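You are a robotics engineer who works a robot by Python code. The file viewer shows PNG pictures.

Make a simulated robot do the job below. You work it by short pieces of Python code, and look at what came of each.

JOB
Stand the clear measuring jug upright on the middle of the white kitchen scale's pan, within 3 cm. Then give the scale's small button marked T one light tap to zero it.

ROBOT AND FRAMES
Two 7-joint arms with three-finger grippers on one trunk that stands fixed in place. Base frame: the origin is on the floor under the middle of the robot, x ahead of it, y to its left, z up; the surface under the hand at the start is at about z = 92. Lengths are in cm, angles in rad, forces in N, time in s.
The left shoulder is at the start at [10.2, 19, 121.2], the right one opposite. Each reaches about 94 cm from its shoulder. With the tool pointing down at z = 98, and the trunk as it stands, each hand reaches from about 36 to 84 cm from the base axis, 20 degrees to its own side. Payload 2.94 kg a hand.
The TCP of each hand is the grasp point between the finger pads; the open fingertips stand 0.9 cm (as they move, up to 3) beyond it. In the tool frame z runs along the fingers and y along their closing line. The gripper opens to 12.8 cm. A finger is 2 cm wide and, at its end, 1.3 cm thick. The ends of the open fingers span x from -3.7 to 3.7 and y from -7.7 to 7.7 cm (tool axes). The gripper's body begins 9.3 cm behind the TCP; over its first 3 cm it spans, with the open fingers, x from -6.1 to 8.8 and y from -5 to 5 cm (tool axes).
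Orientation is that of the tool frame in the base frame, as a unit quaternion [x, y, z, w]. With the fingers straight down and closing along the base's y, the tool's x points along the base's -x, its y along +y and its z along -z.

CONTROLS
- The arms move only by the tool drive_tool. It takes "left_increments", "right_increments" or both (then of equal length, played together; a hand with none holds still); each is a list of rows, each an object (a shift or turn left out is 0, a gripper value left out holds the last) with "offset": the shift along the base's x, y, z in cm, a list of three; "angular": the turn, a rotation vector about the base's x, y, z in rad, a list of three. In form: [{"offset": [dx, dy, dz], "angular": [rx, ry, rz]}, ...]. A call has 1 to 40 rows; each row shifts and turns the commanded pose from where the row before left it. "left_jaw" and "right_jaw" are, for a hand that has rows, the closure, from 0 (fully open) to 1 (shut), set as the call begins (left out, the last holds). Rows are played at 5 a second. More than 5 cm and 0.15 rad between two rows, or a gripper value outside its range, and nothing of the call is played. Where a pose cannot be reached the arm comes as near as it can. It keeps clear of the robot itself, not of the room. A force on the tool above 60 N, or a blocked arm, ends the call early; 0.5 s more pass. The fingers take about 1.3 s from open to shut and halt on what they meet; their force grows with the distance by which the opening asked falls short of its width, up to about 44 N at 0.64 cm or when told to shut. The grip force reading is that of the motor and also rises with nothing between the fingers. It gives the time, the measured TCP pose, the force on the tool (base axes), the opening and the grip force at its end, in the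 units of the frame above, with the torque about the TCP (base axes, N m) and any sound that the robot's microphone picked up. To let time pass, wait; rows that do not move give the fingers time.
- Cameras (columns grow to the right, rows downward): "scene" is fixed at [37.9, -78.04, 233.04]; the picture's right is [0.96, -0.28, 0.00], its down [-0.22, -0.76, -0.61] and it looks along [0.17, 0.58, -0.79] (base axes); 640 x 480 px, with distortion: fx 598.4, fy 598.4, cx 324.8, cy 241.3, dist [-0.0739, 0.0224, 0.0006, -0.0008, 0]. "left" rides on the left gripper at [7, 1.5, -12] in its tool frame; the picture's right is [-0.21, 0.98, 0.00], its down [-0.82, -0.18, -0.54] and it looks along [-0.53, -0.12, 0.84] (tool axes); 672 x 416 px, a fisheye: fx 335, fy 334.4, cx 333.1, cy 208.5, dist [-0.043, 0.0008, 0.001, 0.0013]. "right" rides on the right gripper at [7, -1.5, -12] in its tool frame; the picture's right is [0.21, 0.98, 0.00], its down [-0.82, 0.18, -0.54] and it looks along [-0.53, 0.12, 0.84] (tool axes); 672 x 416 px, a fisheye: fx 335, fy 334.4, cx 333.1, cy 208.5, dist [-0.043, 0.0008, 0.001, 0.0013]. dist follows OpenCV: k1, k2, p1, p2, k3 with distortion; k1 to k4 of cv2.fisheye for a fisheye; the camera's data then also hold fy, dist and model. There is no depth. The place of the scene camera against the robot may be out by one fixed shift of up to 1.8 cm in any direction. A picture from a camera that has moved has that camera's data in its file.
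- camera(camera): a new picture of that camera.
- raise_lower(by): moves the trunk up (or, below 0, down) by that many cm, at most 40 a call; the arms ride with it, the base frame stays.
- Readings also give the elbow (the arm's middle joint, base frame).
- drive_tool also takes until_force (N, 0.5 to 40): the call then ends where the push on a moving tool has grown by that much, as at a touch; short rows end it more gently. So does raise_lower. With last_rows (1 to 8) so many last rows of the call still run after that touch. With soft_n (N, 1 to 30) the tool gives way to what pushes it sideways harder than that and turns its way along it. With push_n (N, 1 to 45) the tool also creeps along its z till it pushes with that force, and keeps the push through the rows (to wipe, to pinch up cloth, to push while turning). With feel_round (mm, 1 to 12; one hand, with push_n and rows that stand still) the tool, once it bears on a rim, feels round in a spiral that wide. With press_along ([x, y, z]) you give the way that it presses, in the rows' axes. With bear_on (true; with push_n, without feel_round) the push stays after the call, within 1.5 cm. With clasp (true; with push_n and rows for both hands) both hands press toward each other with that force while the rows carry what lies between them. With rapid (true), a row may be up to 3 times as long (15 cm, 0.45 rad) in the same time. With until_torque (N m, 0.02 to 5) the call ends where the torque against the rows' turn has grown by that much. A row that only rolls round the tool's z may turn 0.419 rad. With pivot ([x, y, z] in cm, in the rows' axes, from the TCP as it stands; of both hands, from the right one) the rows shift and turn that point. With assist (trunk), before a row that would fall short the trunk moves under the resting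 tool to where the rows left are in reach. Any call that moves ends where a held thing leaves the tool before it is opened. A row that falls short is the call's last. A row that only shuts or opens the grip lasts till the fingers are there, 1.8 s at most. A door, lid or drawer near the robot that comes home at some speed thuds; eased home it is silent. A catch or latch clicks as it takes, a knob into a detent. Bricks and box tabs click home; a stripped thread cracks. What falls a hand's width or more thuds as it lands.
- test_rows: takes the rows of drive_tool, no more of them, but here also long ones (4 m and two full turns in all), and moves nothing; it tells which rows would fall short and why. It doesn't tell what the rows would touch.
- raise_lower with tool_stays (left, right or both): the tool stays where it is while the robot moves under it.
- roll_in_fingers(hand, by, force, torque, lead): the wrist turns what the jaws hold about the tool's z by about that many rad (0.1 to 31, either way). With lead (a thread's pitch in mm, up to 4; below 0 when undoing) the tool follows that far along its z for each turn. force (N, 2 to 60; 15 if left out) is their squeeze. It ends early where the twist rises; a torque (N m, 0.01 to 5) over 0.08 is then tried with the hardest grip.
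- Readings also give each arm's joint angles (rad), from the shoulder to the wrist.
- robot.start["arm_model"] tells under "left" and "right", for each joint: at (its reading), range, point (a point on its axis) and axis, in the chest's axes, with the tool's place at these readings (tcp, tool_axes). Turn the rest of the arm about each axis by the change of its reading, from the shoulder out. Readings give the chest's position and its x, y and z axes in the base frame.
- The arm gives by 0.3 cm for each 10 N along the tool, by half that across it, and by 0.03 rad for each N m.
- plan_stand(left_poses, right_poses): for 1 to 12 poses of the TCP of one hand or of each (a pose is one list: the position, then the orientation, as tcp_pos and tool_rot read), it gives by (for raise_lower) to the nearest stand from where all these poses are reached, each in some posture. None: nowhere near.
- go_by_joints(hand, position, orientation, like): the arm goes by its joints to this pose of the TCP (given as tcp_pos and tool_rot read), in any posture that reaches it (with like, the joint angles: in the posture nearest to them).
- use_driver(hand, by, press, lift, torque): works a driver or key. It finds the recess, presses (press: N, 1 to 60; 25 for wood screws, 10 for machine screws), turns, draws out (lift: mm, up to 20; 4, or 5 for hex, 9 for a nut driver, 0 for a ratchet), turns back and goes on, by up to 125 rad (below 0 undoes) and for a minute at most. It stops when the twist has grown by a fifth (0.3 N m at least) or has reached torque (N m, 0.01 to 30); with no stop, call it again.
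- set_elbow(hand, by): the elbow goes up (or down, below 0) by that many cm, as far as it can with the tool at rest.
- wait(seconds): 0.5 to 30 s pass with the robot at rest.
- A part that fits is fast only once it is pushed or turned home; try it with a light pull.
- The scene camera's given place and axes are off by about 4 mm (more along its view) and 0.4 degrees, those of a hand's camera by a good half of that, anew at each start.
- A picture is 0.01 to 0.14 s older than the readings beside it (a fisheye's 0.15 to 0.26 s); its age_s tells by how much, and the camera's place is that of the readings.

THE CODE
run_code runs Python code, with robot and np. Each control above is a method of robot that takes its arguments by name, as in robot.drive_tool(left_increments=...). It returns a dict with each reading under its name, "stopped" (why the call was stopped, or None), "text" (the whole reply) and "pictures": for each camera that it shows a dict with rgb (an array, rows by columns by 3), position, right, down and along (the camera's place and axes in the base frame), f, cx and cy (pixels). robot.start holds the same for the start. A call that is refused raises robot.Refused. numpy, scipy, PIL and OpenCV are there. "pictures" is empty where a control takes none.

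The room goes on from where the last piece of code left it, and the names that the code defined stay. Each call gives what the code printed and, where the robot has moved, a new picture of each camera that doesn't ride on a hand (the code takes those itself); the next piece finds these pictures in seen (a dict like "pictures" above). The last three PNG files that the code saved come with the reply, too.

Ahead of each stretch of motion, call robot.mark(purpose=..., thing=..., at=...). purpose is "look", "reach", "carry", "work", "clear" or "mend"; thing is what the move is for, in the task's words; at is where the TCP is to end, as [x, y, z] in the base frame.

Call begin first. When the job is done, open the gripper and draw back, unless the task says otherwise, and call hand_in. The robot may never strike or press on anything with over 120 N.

Request:
begin()

```text
The code runs in /workdir/runs/start0.
clock: 0.0
left_tcp_pos: [44.8, 19.55, 120.48]
left_tool_rot: [0.0, 1.0, 0.0, 0.001]
left_force: [-0.3, -0.3, -0.7]
left_ft_torque: [-0.01, 0.01, 0.02]
left_width: 12.81
left_grip_force: 0.2
left_joint angles: [1.909, 1.415, -0.703, 2.056, -1.107, 2.002, -1.902]
left_elbow: [32.21, 47.08, 128.73]
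right_tcp_pos: [55.01, -12.01, 119.86]
right_tool_rot: [0.0, 1.0, 0.0, 0.002]
right_force: [-0.1, -0.3, 0.9]
right_ft_torque: [-0.01, -0.03, 0.01]
right_width: 12.78
right_grip_force: 0.0
right_joint angles: [2.032, 1.107, -0.878, 1.717, -1.321, 2.011, -1.981]
right_elbow: [40.02, -38.34, 128.68]
trunk travel left (down, up): [-41.4, 13.3]
chest position: [5.35, 0.01, 120.68]
chest axes: [[0.8851, -0.0002, -0.4655], [0.0002, 1.0, 0.0], [0.4655, -0.0001, 0.8851]]
at 0 s; pictures: scene
```

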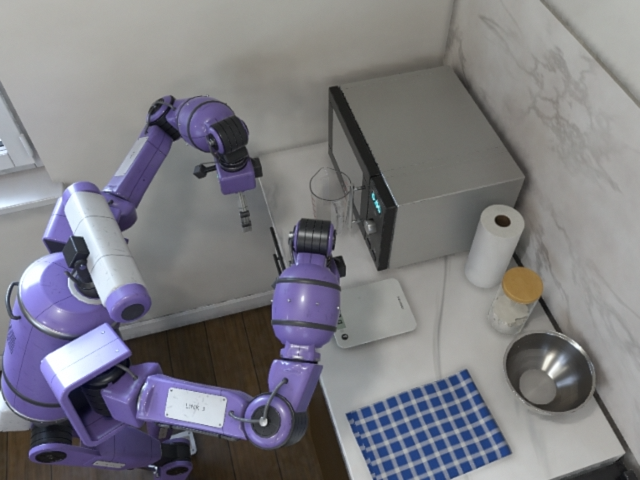

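```python
from PIL import Image
import cv2
print(robot.start.keys())
P={}
for c in ['scene','left','right']:
    r=robot.camera(camera=c)
    p=r['pictures'][c]; P[c]=p
    print(c,{k:v for k,v in p.items() if k!='rgb'})
    im=Image.fromarray(p['rgb']); im=im.resize((im.width*2,im.height*2),Image.LANCZOS); im.save(f'{c}0.png')
print(robot.start['arm_model'])
```

```text
dict_keys(['stopped', 'text', 'clock', 'left_tcp_pos', 'left_tool_rot', 'left_force', 'left_ft_torque', 'left_width', 'left_grip_force', 'left_joint angles', 'left_elbow', 'right_tcp_pos', 'right_tool_rot', 'right_force', 'right_ft_torque', 'right_width', 'right_grip_force', 'right_joint angles', 'right_elbow', 'trunk travel left (down, up)', 'chest position', 'chest axes', 'pictures', 'arm_model'])
scene {'position': array([ 37.9 , -78.04, 233.04]), 'right': array([ 0.9597, -0.2809,  0.    ]), 'down': array([-0.2228, -0.7615, -0.6087]), 'along': array([ 0.171 ,  0.5842, -0.7934]), 'f': 598.4, 'cx': 324.8, 'cy': 241.3, 'fy': 598.4, 'dist': array([-0.0739,  0.0224,  0.0006, -0.0008,  0.    ]), 'model': 'radial', 'age_s': 0.036}
left {'position': array([ 37.86,  21.03, 132.38]), 'right': array([0.2142, 0.9768, 0.0025]), 'down': array([ 0.821 , -0.1815,  0.5413]), 'along': array([ 0.5292, -0.1139, -0.8409]), 'f': 335.0, 'cx': 333.1, 'cy': 208.5, 'fy': 334.4, 'dist': array([-0.043 ,  0.0008,  0.001 ,  0.0013]), 'model': 'fisheye', 'age_s': 0.208}
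right {'position': array([ 48.03, -13.6 , 131.82]), 'right': array([-2.134e-01,  9.769e-01,  1.000e-04]), 'down': array([0.8213, 0.1794, 0.5416]), 'along': array([ 0.5291,  0.1157, -0.8406]), 'f': 335.0, 'cx': 333.1, 'cy': 208.5, 'fy': 334.4, 'dist': array([-0.043 ,  0.0008,  0.001 ,  0.0013]), 'model': 'fisheye', 'age_s': 0.211}
{'left': {'at': [1.90974, 1.41564, -0.70407, 2.05652, -1.10602, 2.00137, -1.90154], 'range': [[-1.15192, 2.96706], [-0.40143, 2.56563], [-2.56563, 2.56563], [0.03491, 2.51327], [-2.86234, 2.86234], [-2.00713, 2.00713], [-3.00197, 3.00197]], 'point': [[2.0, 12.56, 0.0], [4.03, 19.01, 2.74], [8.56, 27.91, 7.17], [20.05, 46.98, 19.95], [22.35, 39.2, 27.67], [23.89, 19.57, 39.26], [26.45, 19.57, 34.4]], 'axis': [[0.0, -0.9553, -0.2955], [-0.3325, -0.2787, 0.901], [-0.4146, -0.8149, -0.4051], [0.8609, -0.2069, -0.4648], [-0.0673, 0.8592, -0.5072], [0.8367, 0.3255, 0.4404], [-0.4658, 0.0, 0.8849]], 'slides': [False, False, False, False, False, False, False], 'tcp': [34.97, 19.57, 18.2], 'tool_axes': [[-0.8849, -0.0008, -0.4658], [-0.0007, 1.0, -0.0004], [0.4658, 0.0, -0.8849]]}, 'right': {'at': [2.03104, 1.10724, -0.87755, 1.7181, -1.32052, 2.00992, -1.9806], 'range': [[-1.15192, 2.96706], [-0.40143, 2.56563], [-2.56563, 2.56563], [0.03491, 2.51327], [-2.86234, 2.86234], [-2.00713, 2.00713], [-3.00197, 3.00197]], 'point': [[2.0, -12.56, 0.0], [3.93, -18.94, 2.97], [10.7, -25.48, 8.51], [27.15, -38.41, 23.38], [30.47, -31.0, 31.09], [33.23, -12.03, 43.53], [35.79, -12.03, 38.66]], 'axis': [[0.0, -0.9553, 0.2955], [0.4441, -0.2648, -0.856], [0.6195, -0.5994, 0.5069], [-0.7552, -0.279, 0.5931], [0.1208, 0.8301, 0.5444], [-0.8113, 0.3986, -0.4277], [0.4664, 0.0, -0.8846]], 'slides': [False, False, False, False, False, False, False], 'tcp': [44.33, -12.03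, 22.47], 'tool_axes': [[-0.8846, 0.0003, -0.4664], [0.0002, 1.0, 0.0001], [0.4664, 0.0, -0.8846]]}}
at 0 s; pictures: scene0.png, left0.png, right0.png
```

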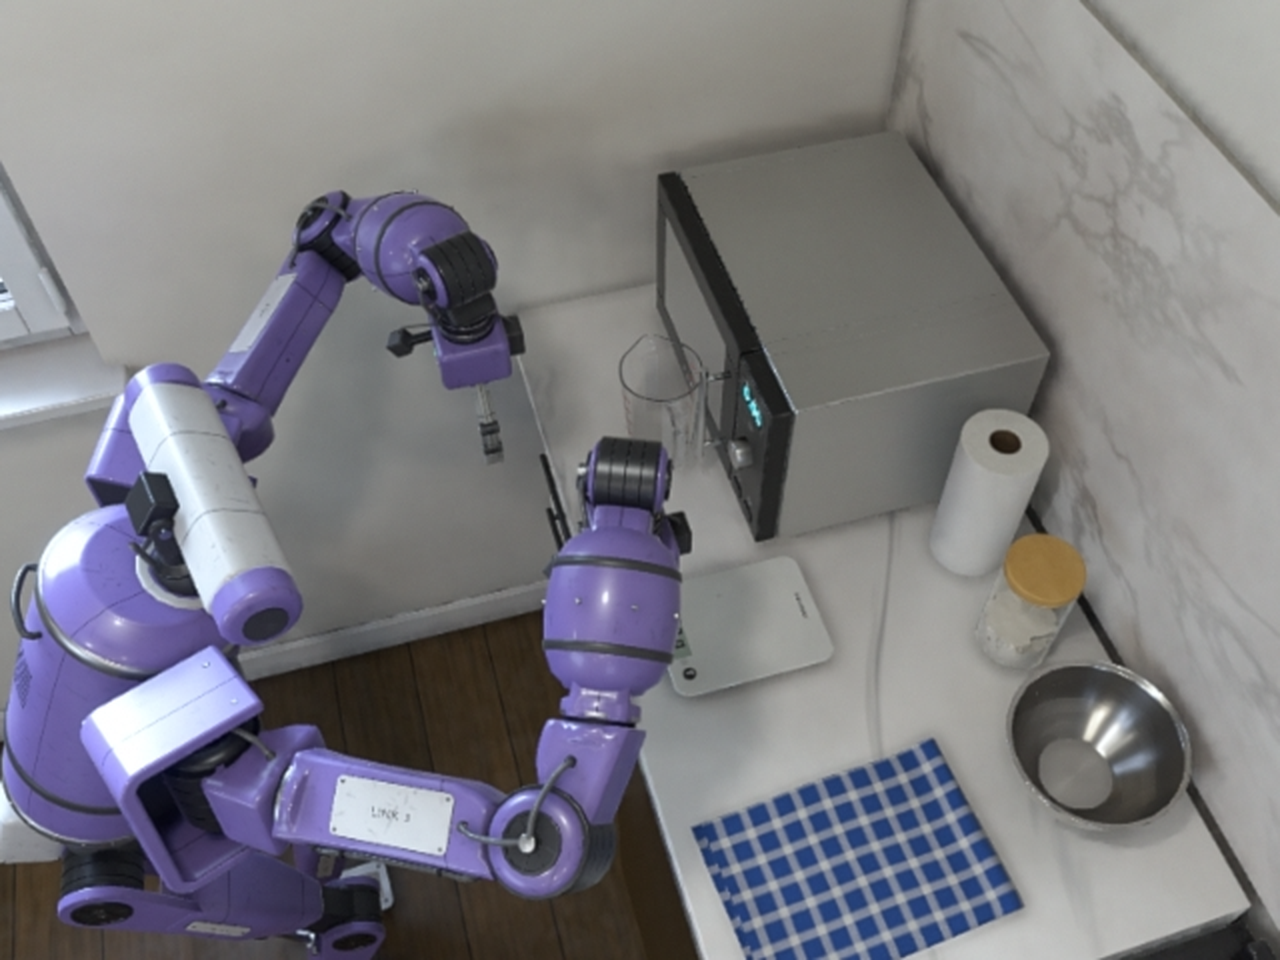

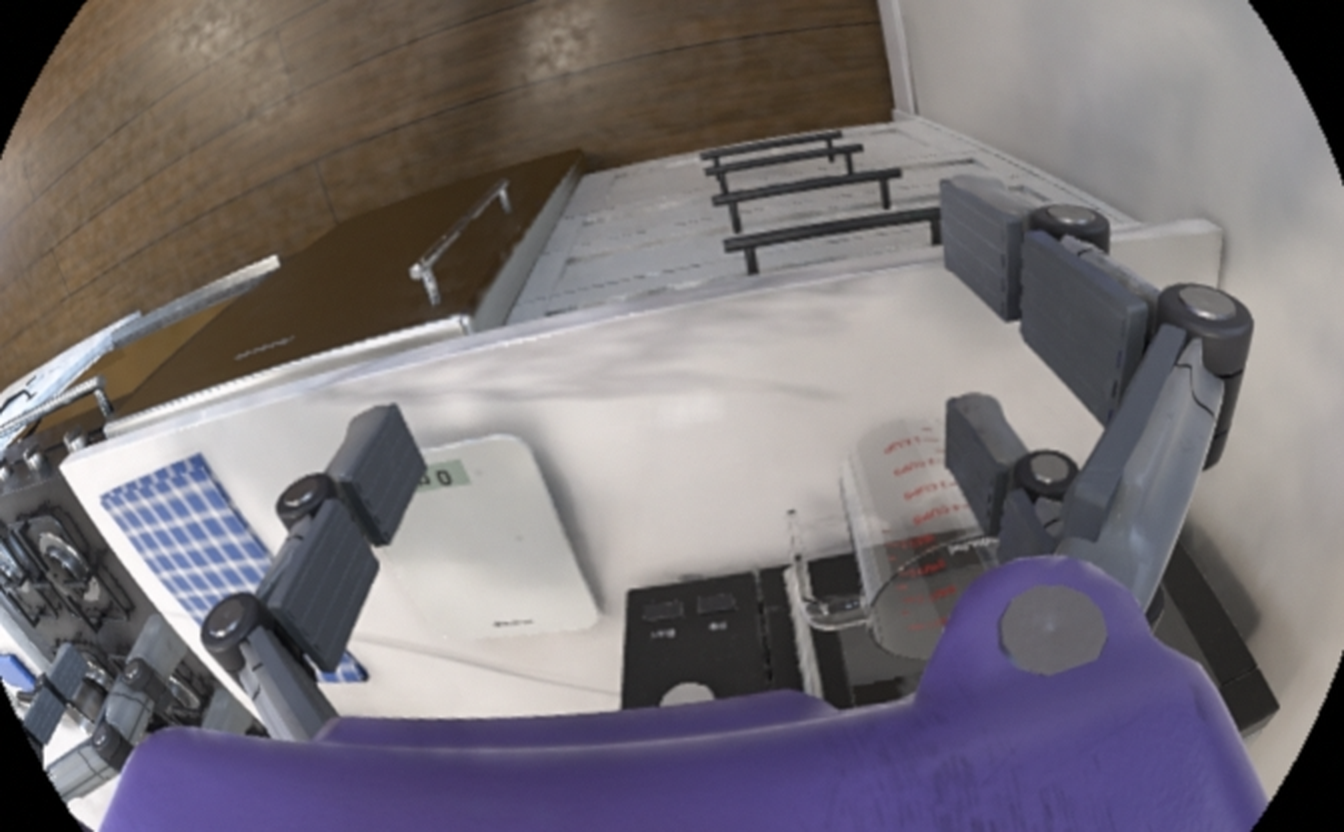

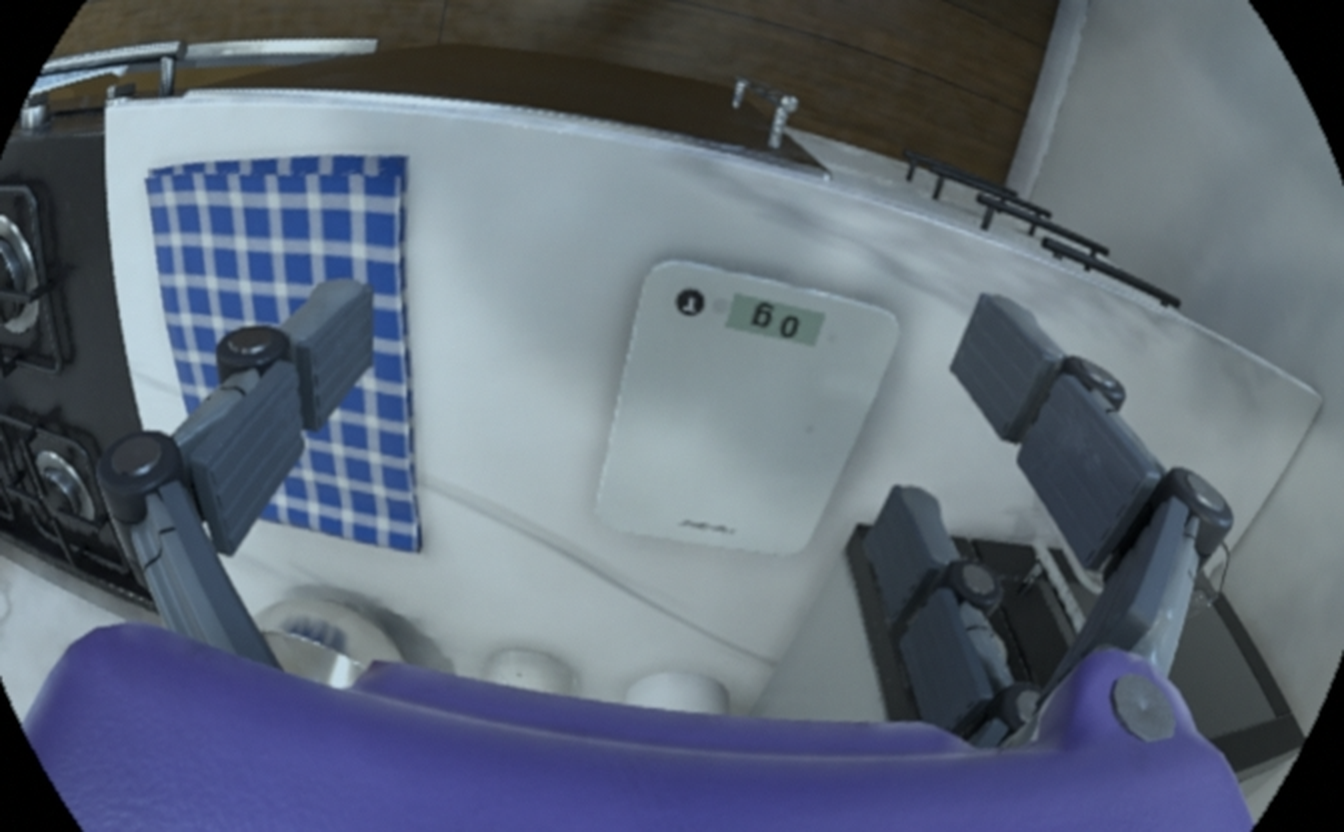

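```python
from scipy.spatial.transform import Rotation as Rot
from scipy.optimize import least_squares
def Kmat(p): return np.array([[p['f'],0,p['cx']],[0,p['fy'],p['cy']],[0,0,1.]])
def Rc(p): return np.array([p['right'],p['down'],p['along']]).T
def ray(p,uv):
    uv=np.array(uv,float).reshape(-1,1,2)
    if p['model']=='fisheye': n=cv2.fisheye.undistortPoints(uv,Kmat(p),np.array(p['dist']))
    else: n=cv2.undistortPoints(uv,Kmat(p),np.array(p['dist']))
    n=n.reshape(-1,2); d=np.c_[n,np.ones(len(n))]@Rc(p).T
    return d/np.linalg.norm(d,axis=1,keepdims=True)
def onz(p,uv,z):
    d=ray(p,uv); o=np.array(p['position']); t=(z-o[2])/d[:,2]
    return o+d*t[:,None]
def proj(p,X):
    X=np.array(X,float).reshape(-1,3); c=(X-p['position'])@Rc(p)
    if p['model']=='fisheye':
        r=np.hypot(c[:,0],c[:,1]); th=np.arctan2(r,c[:,2]); k=p['dist']
        td=th*(1+k[0]*th**2+k[1]*th**4+k[2]*th**6+k[3]*th**8)
        return np.c_[p['f']*td*c[:,0]/r+p['cx'],p['fy']*td*c[:,1]/r+p['cy']]
    u,_=cv2.projectPoints(c.reshape(-1,1,3),np.zeros(3),np.zeros(3),Kmat(p),np.array(p['dist']))
    return u.reshape(-1,2)
def tri(obs):
    A=np.zeros((3,3));b=np.zeros(3)
    L=[]
    for p,uv in obs:
        d=ray(p,uv)[0];M=np.eye(3)-np.outer(d,d);A+=M;b+=M@p['position'];L.append((M,p['position']))
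    X=np.linalg.solve(A,b)
    return X,[round(float(np.linalg.norm(M@(X-o))),2) for M,o in L]
def crop(p,box,s,name,gain=None,pts=None,grid=True):
    x0,y0,x1,y1=box
    a=p['rgb'][y0:y1,x0:x1]
    a=cv2.resize(a,None,fx=s,fy=s,interpolation=cv2.INTER_CUBIC)
    if gain:
        lo,hi=gain; a=np.clip((a.astype(float)-lo)*255/(hi-lo),0,255).astype(np.uint8)
    a=np.ascontiguousarray(a)
    if grid:
        for x in range((x0//10+1)*10,x1,10):
            X=int((x-x0+.5)*s); cv2.line(a,(X,0),(X,8),(255,255,0),1); cv2.putText(a,str(x),(X-12,20),0,.38,(255,0,0),1)
        for y in range((y0//10+1)*10,y1,10):
            Y=int((y-y0+.5)*s); cv2.line(a,(0,Y),(8,Y),(255,255,0),1); cv2.putText(a,str(y),(10,Y+4),0,.38,(255,0,0),1)
    if pts is not None:
        for u,v in pts: cv2.circle(a,(int((u-x0+.5)*s),int((v-y0+.5)*s)),1,(0,255,0),-1)
    Image.fromarray(a).save(name)
crop(P['scene'],(290,150,390,250),10,'a.png')
crop(P['left'],(370,180,540,370),6,'b.png')
crop(P['right'],(280,115,470,295),6,'c.png')
```

```text
at 0 s; pictures: a.png, b.png, c.png
```

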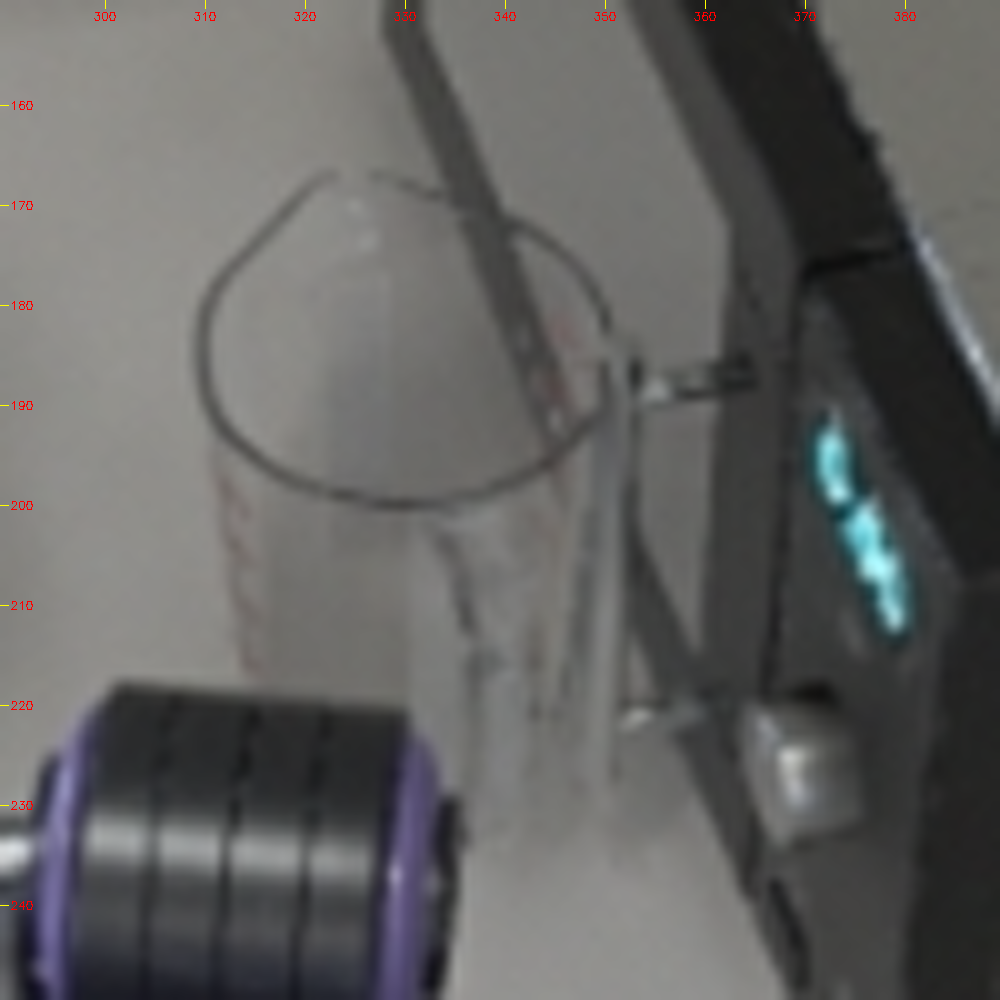

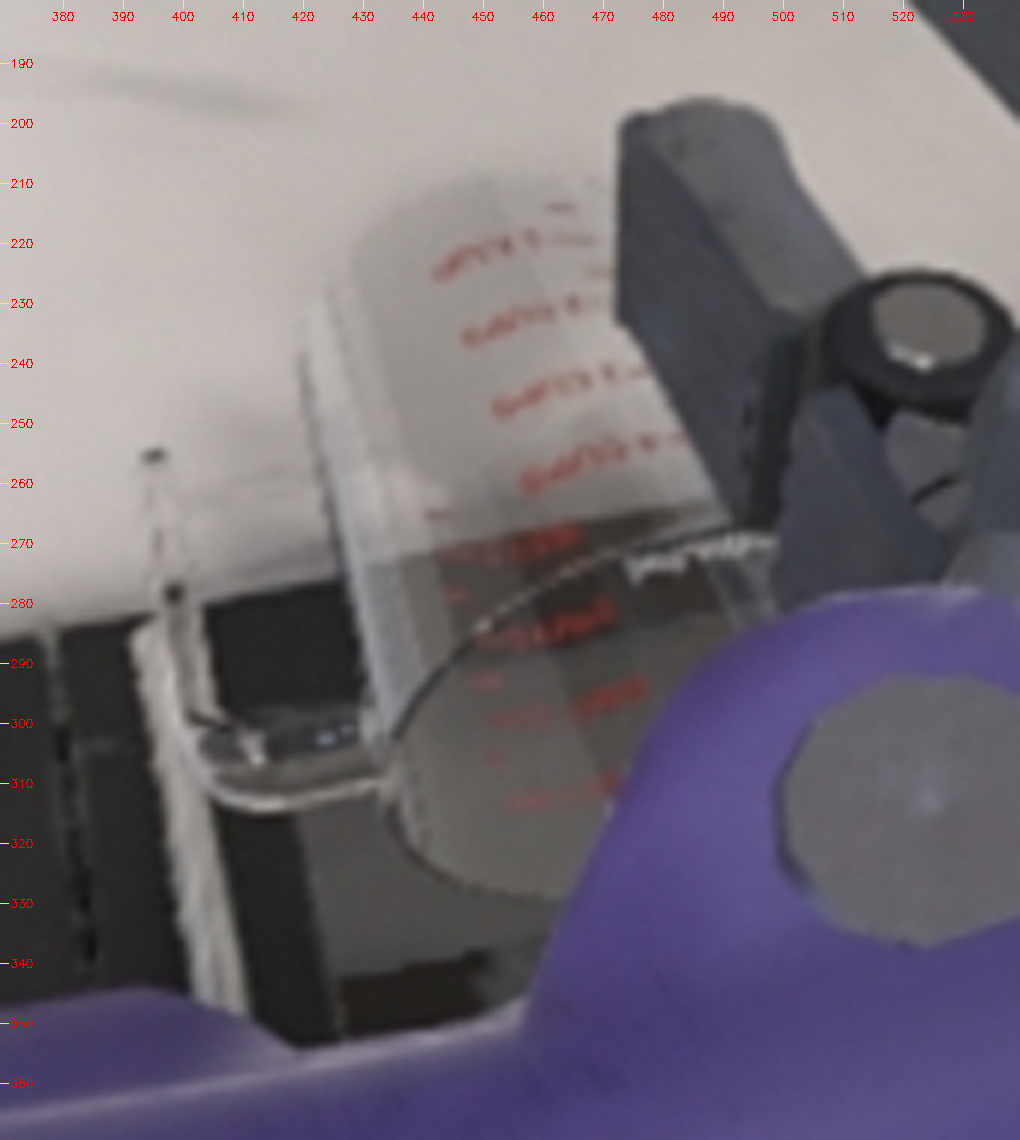

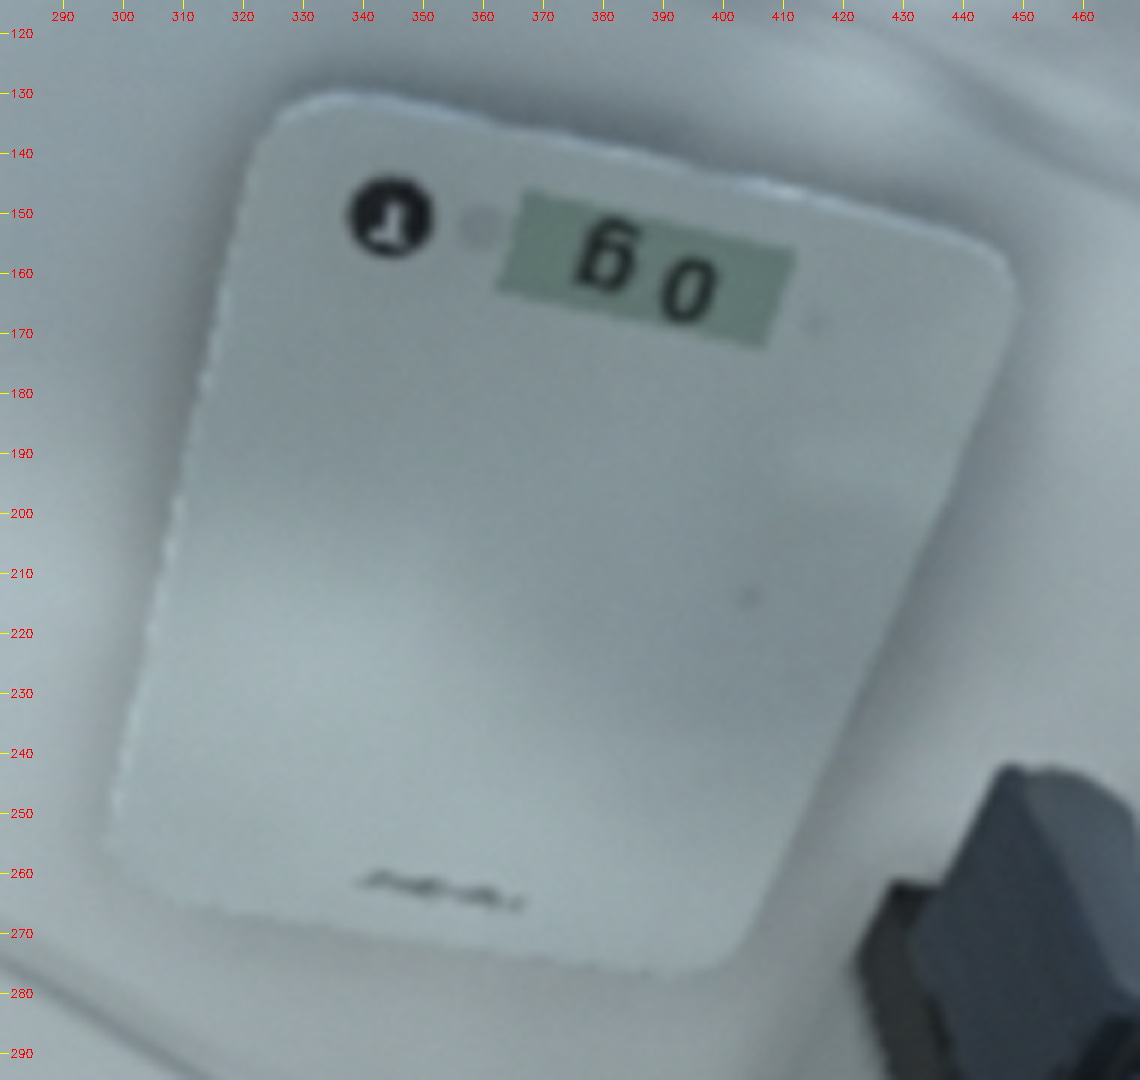

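```python
crop(P['scene'],(320,255,430,360),10,'a.png')
crop(P['left'],(170,200,330,345),7,'b.png')
crop(P['left'],(300,240,440,370),8,'c.png')
```

```text
at 0 s; pictures: a.png, b.png, c.png
```

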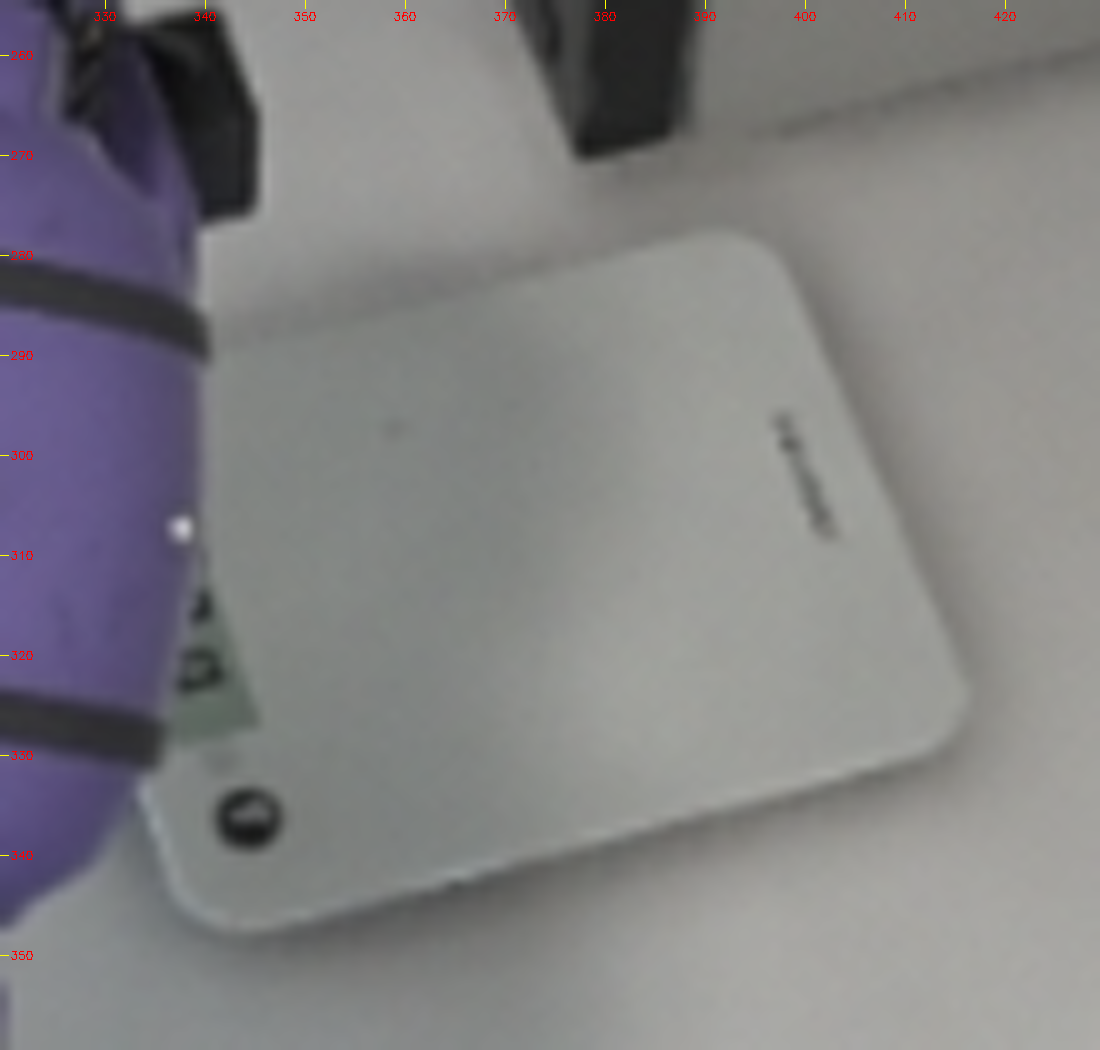

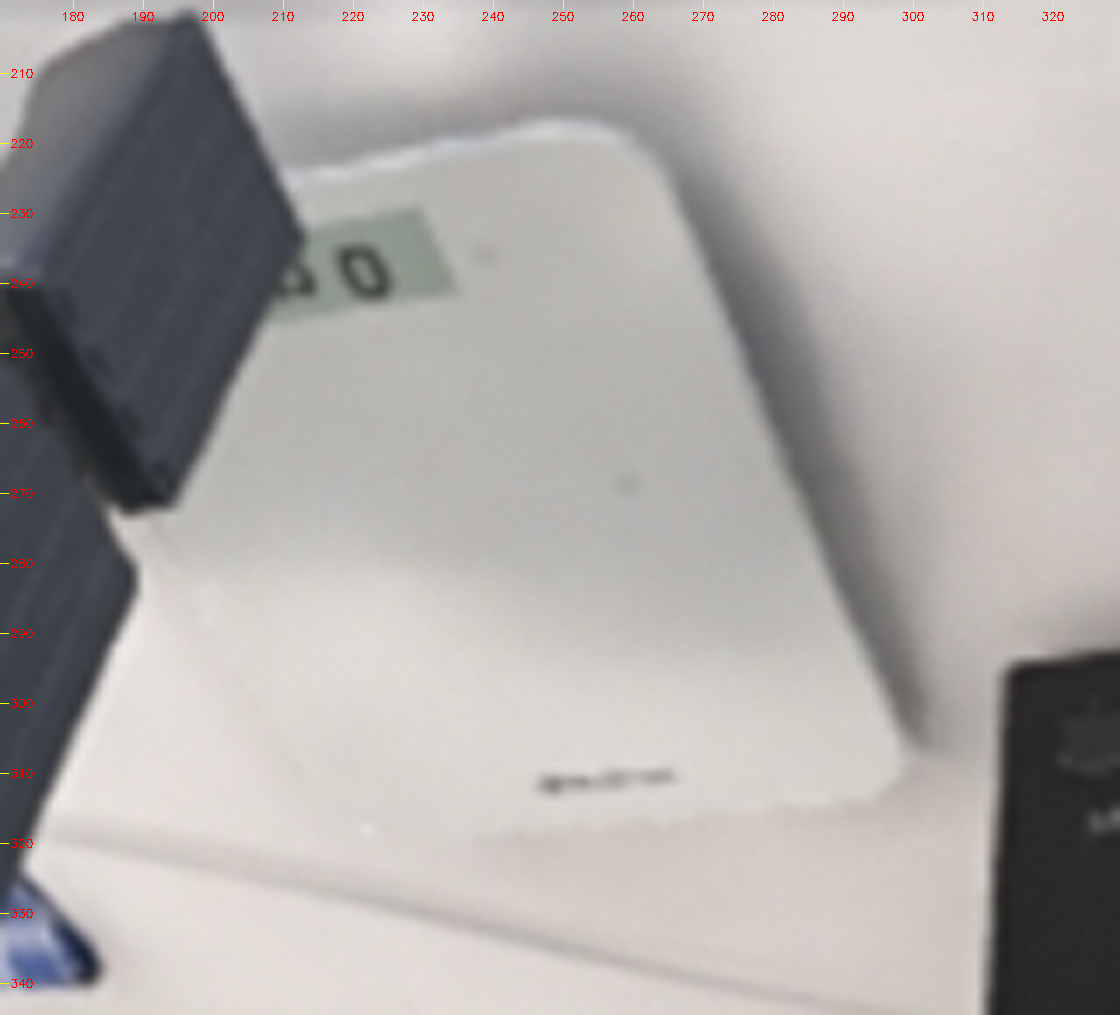

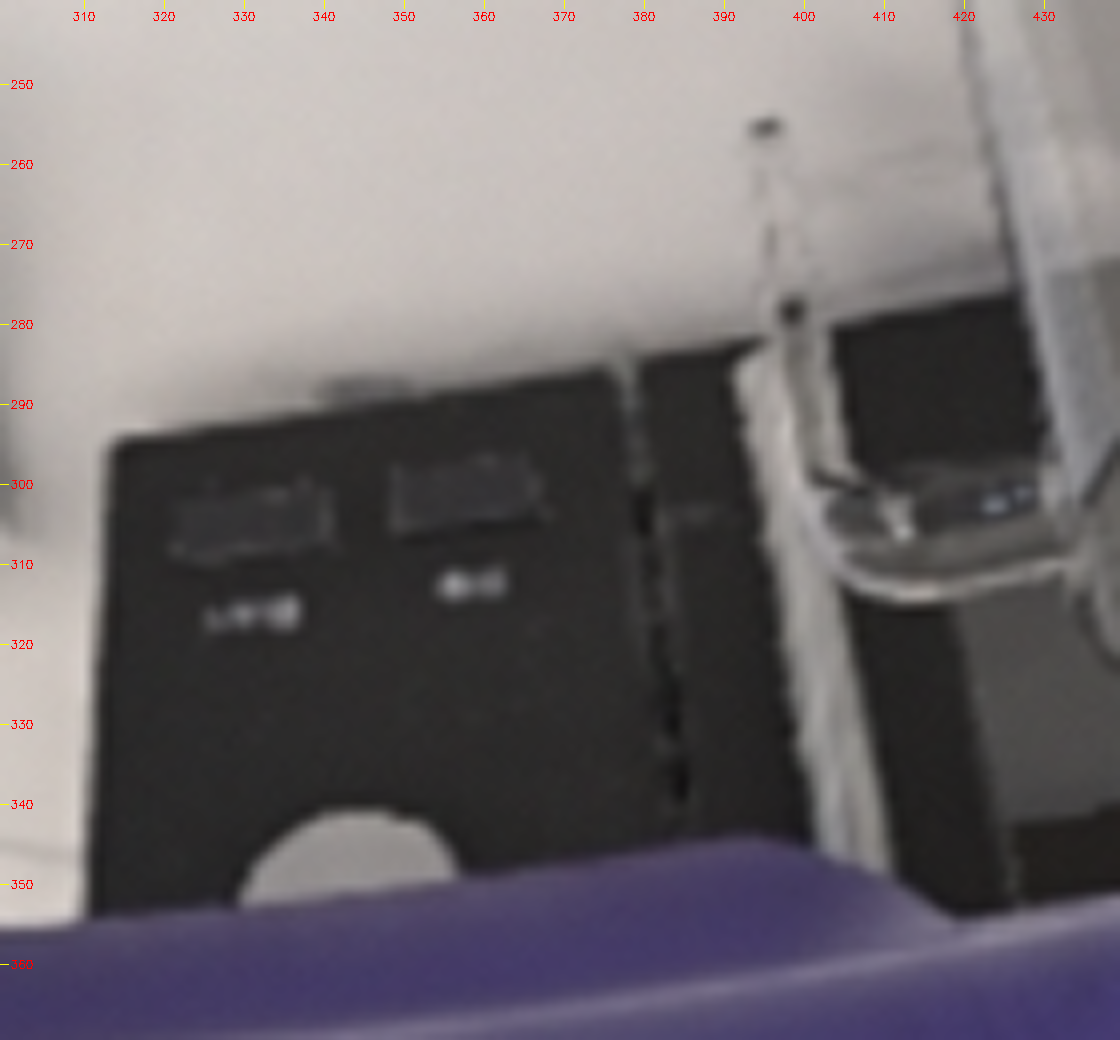

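```python
np.set_printoptions(precision=2,suppress=True)
S,L,R=P['scene'],P['left'],P['right']
def cp(box,s,xy): return (box[0]+xy[0]/s-.5, box[1]+xy[1]/s-.5)
r_=lambda x,y:cp((280,115),6,(x,y)); l_=lambda x,y:cp((170,200),7,(x,y)); s_=lambda x,y:cp((320,255),10,(x,y))
feat={'spot':(r_(749,597),l_(627,484),s_(393,429)),
'zero':(r_(689,291),l_(364,273),None),
'dispNL':(r_(797,252),l_(421,208),None),
'dispFL':(r_(765,350),l_(459,293),None),
'spot2':(r_(816,322),l_(485,254),None),
'logo':(r_(443,891),l_(606,780),s_(805,476)),
'T':(r_(391,217),None,s_(249,819)),
'dispFR':(r_(495,290),None,s_(260,724)),
'mwcorner':(r_(893,882),l_(1006,663),s_(578,160))}
for k,(a,b,c) in feat.items():
    if b: print(k,'RL',tri([(R,a),(L,b)]))
    if c: print(k,'RS',tri([(R,a),(S,c)]))
    if b and c: X,_=tri([(R,a),(L,b)]); print('   scene resid',proj(S,X)-c)
```

```text
spot RL (array([70.96,  1.62, 93.53]), [0.05, 0.05])
spot RS (array([70.77,  1.91, 94.71]), [0.81, 0.81])
   scene resid [[0.31 5.89]]
zero RL (array([63.84, -2.14, 93.53]), [0.11, 0.11])
dispNL RL (array([62.43, -0.12, 93.53]), [0.13, 0.13])
dispFL RL (array([64.75, -0.11, 93.62]), [0.1, 0.1])
spot2 RL (array([63.9 ,  0.83, 93.5 ]), [0.12, 0.12])
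logo RL (array([81.47, -3.08, 93.29]), [0.02, 0.02])
logo RS (array([80.98, -2.69, 94.65]), [0.86, 0.86])
   scene resid [[1.24 6.52]]
T RS (array([62.99, -8.78, 96.33]), [0.64, 0.64])
dispFR RS (array([64.06, -6.36, 96.39]), [0.71, 0.71])
mwcorner RL (array([78.83,  8.66, 93.33]), [0.02, 0.02])
mwcorner RS (array([79.09,  9.48, 93.58]), [0.83, 0.83])
   scene resid [[0.44 5.93]]
at 0 s; pictures: none, as the robot has not moved
```

```python
Xs=[];us=[]
for k,(a,b,c) in feat.items():
    if c:
        X=tri([(R,a),(L,b)])[0] if b else onz(R,a,93.55)[0]
        Xs.append(X);us.append(c);print(k,X)
Xs=np.array(Xs);us=np.array(us)
def shifted(p,d):
    q=dict(p);q['position']=p['position']+d;return q
f=lambda d:np.r_[(proj(shifted(S,d),Xs)-us).ravel(),0.5*d]
o=least_squares(f,np.zeros(3));dS=o.x;print(dS,o.fun)
S2=shifted(S,dS)
# scale outline
edge={'near':[(400,97),(560,132),(720,173),(900,221)],'left':[(1005,370),(950,495),(860,700),(770,890)],'far':[(220,910),(400,940),(620,970)],'right':[(245,190),(205,380),(160,580),(115,790)]}
E={k:onz(R,[r_(*p) for p in v],93.5) for k,v in edge.items()}
for k in E: print(k,E[k][:,:2].tolist())
sj=lambda x,y:cp((290,150),10,(x,y)); lj=lambda x,y:cp((370,180),6,(x,y))
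rimS=[sj(*p) for p in [(203,330),(204,385),(230,440),(290,483),(390,505),(480,495),(555,460),(600,415),(608,320),(575,265),(520,225),(215,290)]]
rimL=[lj(*p) for p in [(395,735),(430,680),(483,627),(570,572),(650,543),(730,527),(395,825),(430,865),(490,890),(560,898)]]
for z in [104,106,108,110]:
    for nm,p,pts in [('S',S2,rimS),('L',L,rimL)]:
        Q=onz(p,pts,z)[:,:2]
        o=least_squares(lambda c:np.linalg.norm(Q-c[:2],axis=1)-c[2],[*Q.mean(0),5]);print(z,nm,o.x,np.abs(o.fun).max().round(2))
def fr(c):
    Q=np.r_[onz(S2,rimS,c[3]),onz(L,rimL,c[3])][:,:2]
    return np.linalg.norm(Q-c[:2],axis=1)-c[2]
o=least_squares(fr,[66,28,5,107]);print(o.x,o.fun)
```

```text
spot [70.96  1.62 93.53]
logo [81.47 -3.08 93.29]
T [63.49 -8.75 93.55]
dispFR [64.64 -6.24 93.55]
mwcorner [78.83  8.66 93.33]
[-0.45 -1.74 -0.28] [-0.07 -0.26  0.64  0.32 -0.36 -0.19 -0.16  0.13 -0.03  0.11 -0.23 -0.87
 -0.14]
near [[60.890073416100726, -9.173777817157582], [60.892853722829294, -5.825696531060501], [60.97294329985419, -2.331351920796825], [61.04316159908645, 1.8258163399103626]]
left [[63.84184501678943, 5.494717920565895], [67.21077102824934, 5.412165999300674], [73.2132560527129, 5.384241836263625], [79.58147292256766, 5.312311174721414]]
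far [[83.13186072738205, -8.61619842917488], [83.18416408750113, -3.8116157589296282], [83.11880163083694, 2.261427699035087]]
right [[63.5589833866315, -11.809883848728681], [68.0778633033308, -11.781800485068011], [73.36340332676772, -11.840442607608525], [79.73399708426058, -11.888973288091613]]
104 S [72.57 34.7   6.1 ] 0.11
104 L [75.13 33.59  6.47] 0.14
106 S [72.03 32.92  6.  ] 0.11
106 L [72.5  32.71  6.02] 0.13
108 S [71.48 31.14  5.91] 0.1
108 L [69.88 31.82  5.56] 0.12
110 S [70.93 29.36  5.82] 0.1
110 L [67.25 30.94  5.1 ] 0.11
[ 71.92  32.54   5.96 106.44] [-0.06 -0.02  0.14  0.12 -0.   -0.03 -0.    0.09 -0.01  0.    0.04  0.04
  0.04  0.02  0.02 -0.02 -0.11 -0.08 -0.07 -0.11 -0.09  0.09]
at 0 s; pictures: none, as the robot has not moved
```

```python
crop(S,(295,60,470,290),5,'a.png')
# average several frames for less grain
def avg(c,n=8):
    ps=[robot.camera(camera=c)['pictures'][c] for _ in range(n)]
    q=dict(ps[-1]); q['rgb']=np.mean([p['rgb'] for p in ps],0).round().astype(np.uint8); return q
Sa=shifted(avg('scene'),dS); La=avg('left'); Ra=avg('right')
crop(Sa,(300,160,380,245),12,'a.png',gain=(70,170))
crop(La,(380,190,510,340),7,'b.png',gain=(110,215))
crop(Ra,(480,220,660,400),6,'c.png',gain=(0,170))
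```

```text
at 0 s; pictures: a.png, b.png, c.png
```

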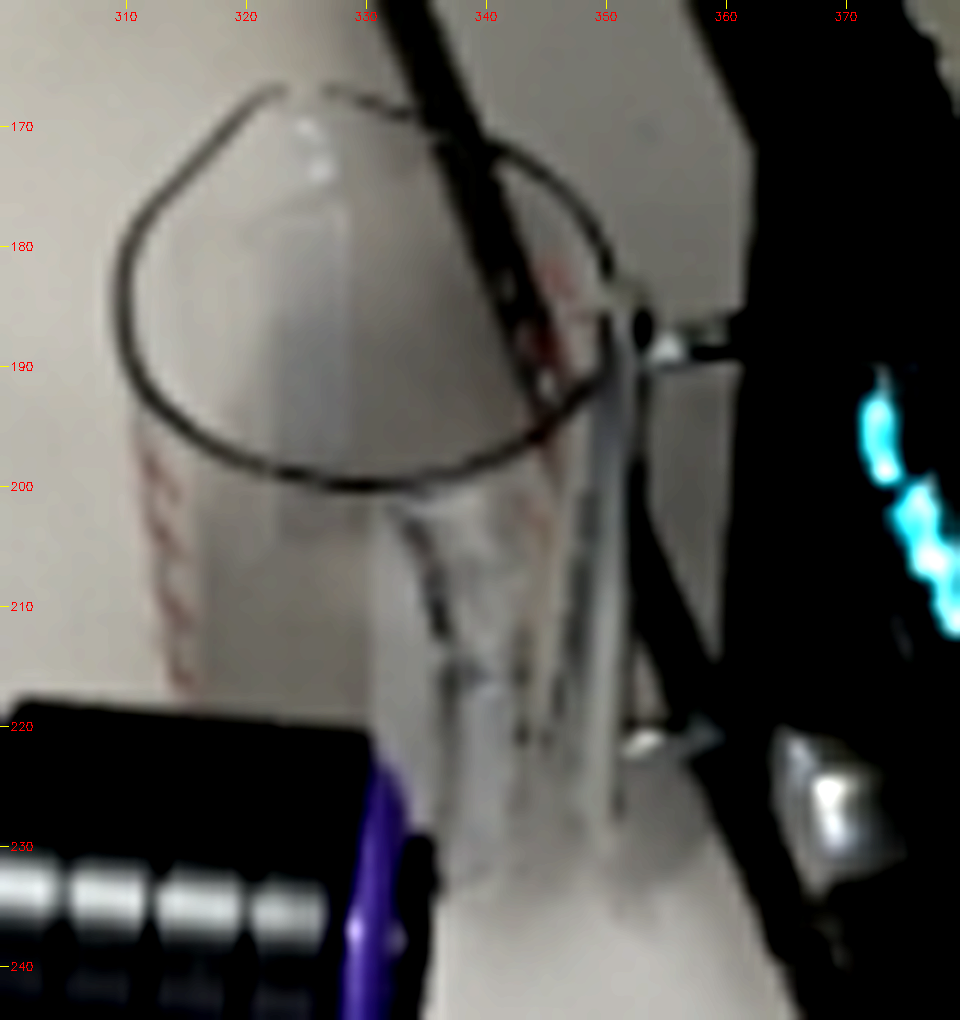

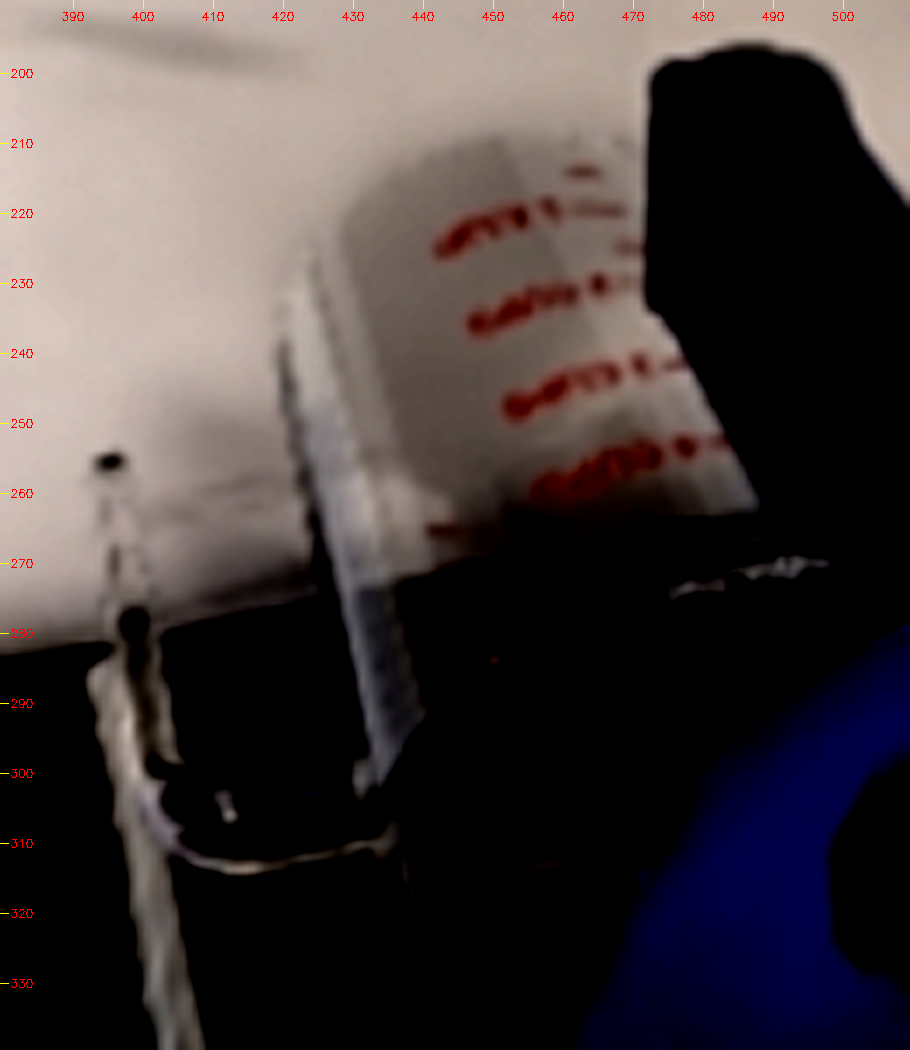

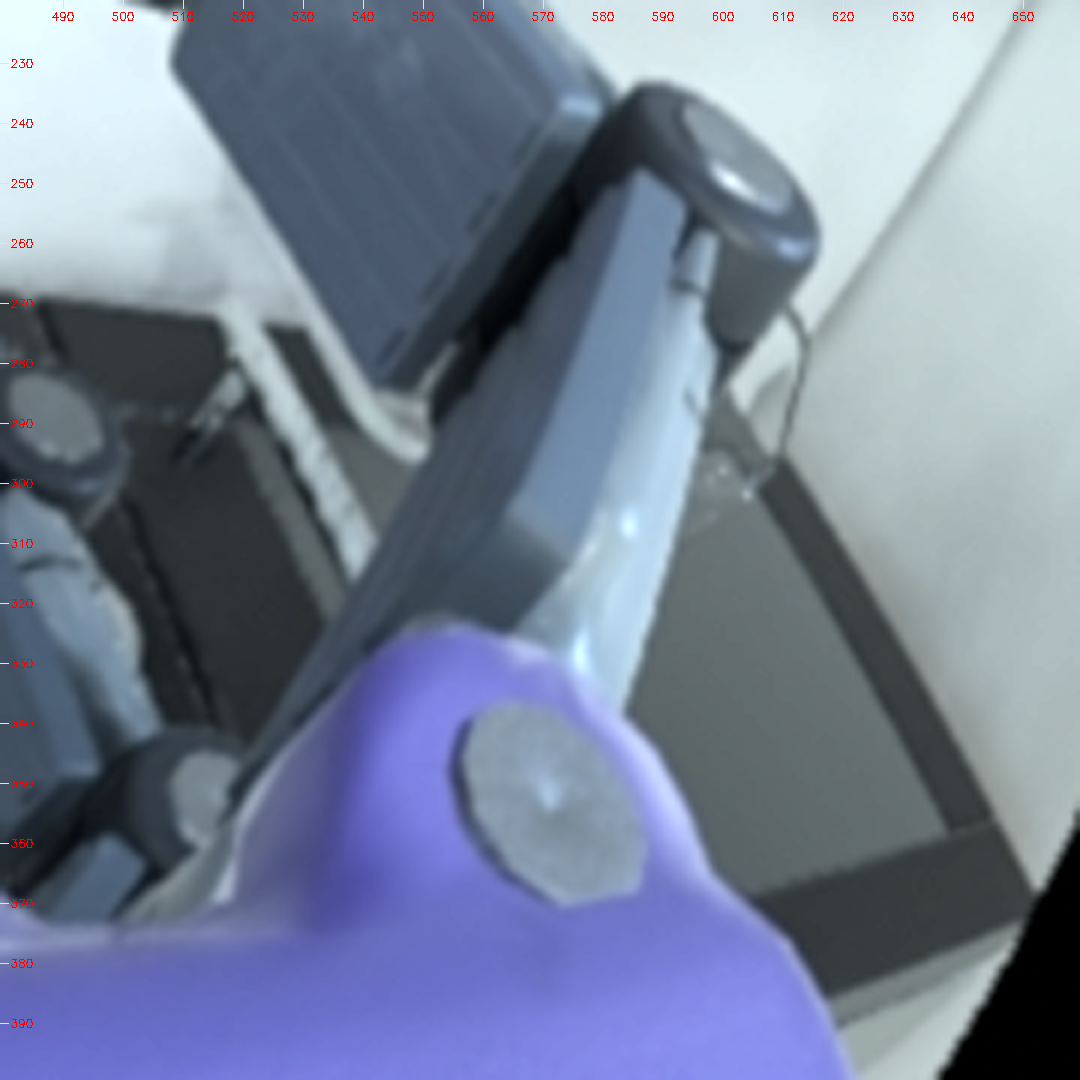

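```python
sa=lambda x,y:cp((300,160),12,(x,y)); la=lambda x,y:cp((380,190),7,(x,y)); ra=lambda x,y:cp((480,220),6,(x,y))
print('spout',tri([(Sa,sa(298,88)),(Ra,ra(750,495))]), onz(Sa,sa(298,88),106.4))
print('handle end',tri([(Sa,sa(470,890)),(La,la(110,462))]))
print('handle corner',tri([(Sa,sa(480,670)),(La,(404,305)),(Ra,ra(385,440))]))
print('mw bar bottom',tri([(Sa,sa(602,835)),(La,(396,283)),(Ra,ra(238,310))]))
print('mw bar lower post at door',tri([(Sa,sa(718,735)),(Ra,ra(180,455))]))
print('mw bar lower post at bar',tri([(Sa,sa(625,745)),(Ra,ra(245,365))]))
print('mw bottom edge',onz(La,[(313,294),(377,285.5),(425,276.5),(485,264)],93.3))
print('mw bottom far',onz(Sa,[(328.5,153),(377,270)],93.3))
base=[la(*p) for p in [(290,290),(330,220),(400,165),(490,137),(580,133),(630,143)]]
for z in (91,91.5,92):
    Q=onz(La,base,z);print(z,Q[:,:2].tolist(),np.linalg.norm(Q[:,:2]-[71.92,32.54],axis=1))
print('counter edge',onz(La,[(100,206),(240,168),(380,140),(465,129)],92),onz(Ra,[(100,53),(300,67),(500,120)],92))
print('cloth corner',tri([(La,(101,226.5)),(Ra,(203.5,78))]),tri([(La,(184,339.5)),(Ra,(210.5,275))]))
print('counter corner',tri([(La,(611,116)),(Ra,(661,200))]),tri([(La,(31,232)),(Ra,(53,53))]))
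def onx(p,uv,x):
    d=ray(p,uv); o=np.array(p['position']); t=(x-o[0])/d[:,0]
    return o+d*t[:,None]
print('mw top',onx(Sa,[(329,87),(386,208)],78.9))
print('handle in x=71.6',onx(La,[la(110,462),(398,278),(401,300),(405,309),(413,313),(433,310),(430,298),(410,298),(405,295)],71.6))
print('handle top S',onz(Sa,[sa(400,510),sa(450,640),sa(480,510),sa(520,640)],105.5))
```

```text
spout (array([ 72.34,  39.3 , 106.84]), [0.18, 0.18]) [[ 72.32  39.84 106.4 ]]
handle end (array([71.82, 23.29, 94.8 ]), [0.08, 0.08])
handle corner (array([ 71.98,  22.74, 104.71]), [0.59, 0.35, 0.69])
mw bar bottom (array([74.72, 22.58, 97.69]), [0.53, 0.1, 0.47])
mw bar lower post at door (array([ 77.44,  21.41, 100.94]), [0.17, 0.17])
mw bar lower post at bar (array([75.72, 23.4 , 99.03]), [0.01, 0.01])
mw bottom edge [[78.76  8.63 93.3 ]
 [79.12 19.64 93.3 ]
 [79.12 27.92 93.3 ]
 [79.3  38.95 93.3 ]]
mw bottom far [[79.06 58.02 93.3 ]
 [78.83  8.91 93.3 ]]
91 [[71.03069938699217, 28.090219638151677], [69.28646821649646, 29.128265042859134], [68.16122181589756, 30.814959962157367], [67.88013845086257, 32.943097096519864], [68.25094103471534, 35.10805854077315], [68.79943990046999, 36.34770046460392]] [4.54 4.31 4.14 4.06 4.48 4.92]
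91.5 [[70.6298934494983, 28.004910072683433], [68.90673805438317, 29.030412637798], [67.79508815451649, 30.69672699983067], [67.51740115686954, 32.79914957239565], [67.88372328417505, 34.937951501856126], [68.42559456576156, 36.16261466875322]] [4.72 4.63 4.52 4.41 4.69 5.03]
92 [[70.22908751200444, 27.919600507215193], [68.52700789226986, 28.932560232736872], [67.42895449313542, 30.578494037503972], [67.15466386287652, 32.655202048271434], [67.51650553363474, 34.767844462939095], [68.05174923105312, 35.97752887290252]] [4.92 4.95 4.9  4.77 4.93 5.17]
counter edge [[ 53.91 -24.37  92.  ]
 [ 54.04   4.5   92.  ]
 [ 54.27  23.75  92.  ]
 [ 54.69  35.53  92.  ]] [[ 54.8  -45.35  92.  ]
 [ 54.51 -16.17  92.  ]
 [ 54.36  10.87  92.  ]]
cloth corner (array([ 58.08, -28.32,  91.06]), [0.27, 0.27]) (array([ 91.1 , -26.11,  92.22]), [0.04, 0.04])
counter corner (array([54.78, 63.46, 92.88]), [0.19, 0.19]) (array([ 55.19, -58.72,  89.56]), [0.4, 0.4])
mw top [[ 78.9   57.39 120.92]
 [ 78.9    8.19 121.  ]]
handle in x=71.6 [[ 71.6   23.24  94.95]
 [ 71.6   22.94  99.71]
 [ 71.6   22.75 103.82]
 [ 71.6   23.03 105.46]
 [ 71.6   23.92 106.35]
 [ 71.6   26.48 106.52]
 [ 71.6   26.52 104.45]
 [ 71.6   23.96 103.77]
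 [ 71.6   23.4  103.08]]
handle top S [[ 70.98  26.71 105.5 ]
 [ 70.94  22.55 105.5 ]
 [ 72.79  26.18 105.5 ]
 [ 72.5   22.1  105.5 ]]
at 0 s; pictures: none, as the robot has not moved
```

```python
crop(La,(460,75,640,300),5,'a.png',gain=(20,160))
crop(Ra,(420,135,630,380),5,'b.png',gain=(10,150))
a=np.hstack([cv2.resize(La['rgb'][190:370,90:230],None,fx=5,fy=5,interpolation=cv2.INTER_CUBIC),cv2.resize(Ra['rgb'][130:310,45:200],None,fx=5,fy=5,interpolation=cv2.INTER_CUBIC)])
Image.fromarray(np.clip((a.astype(float)-15)*1.8,0,255).astype(np.uint8)).save('c.png')
```

```text
at 0 s; pictures: a.png, b.png, c.png
```

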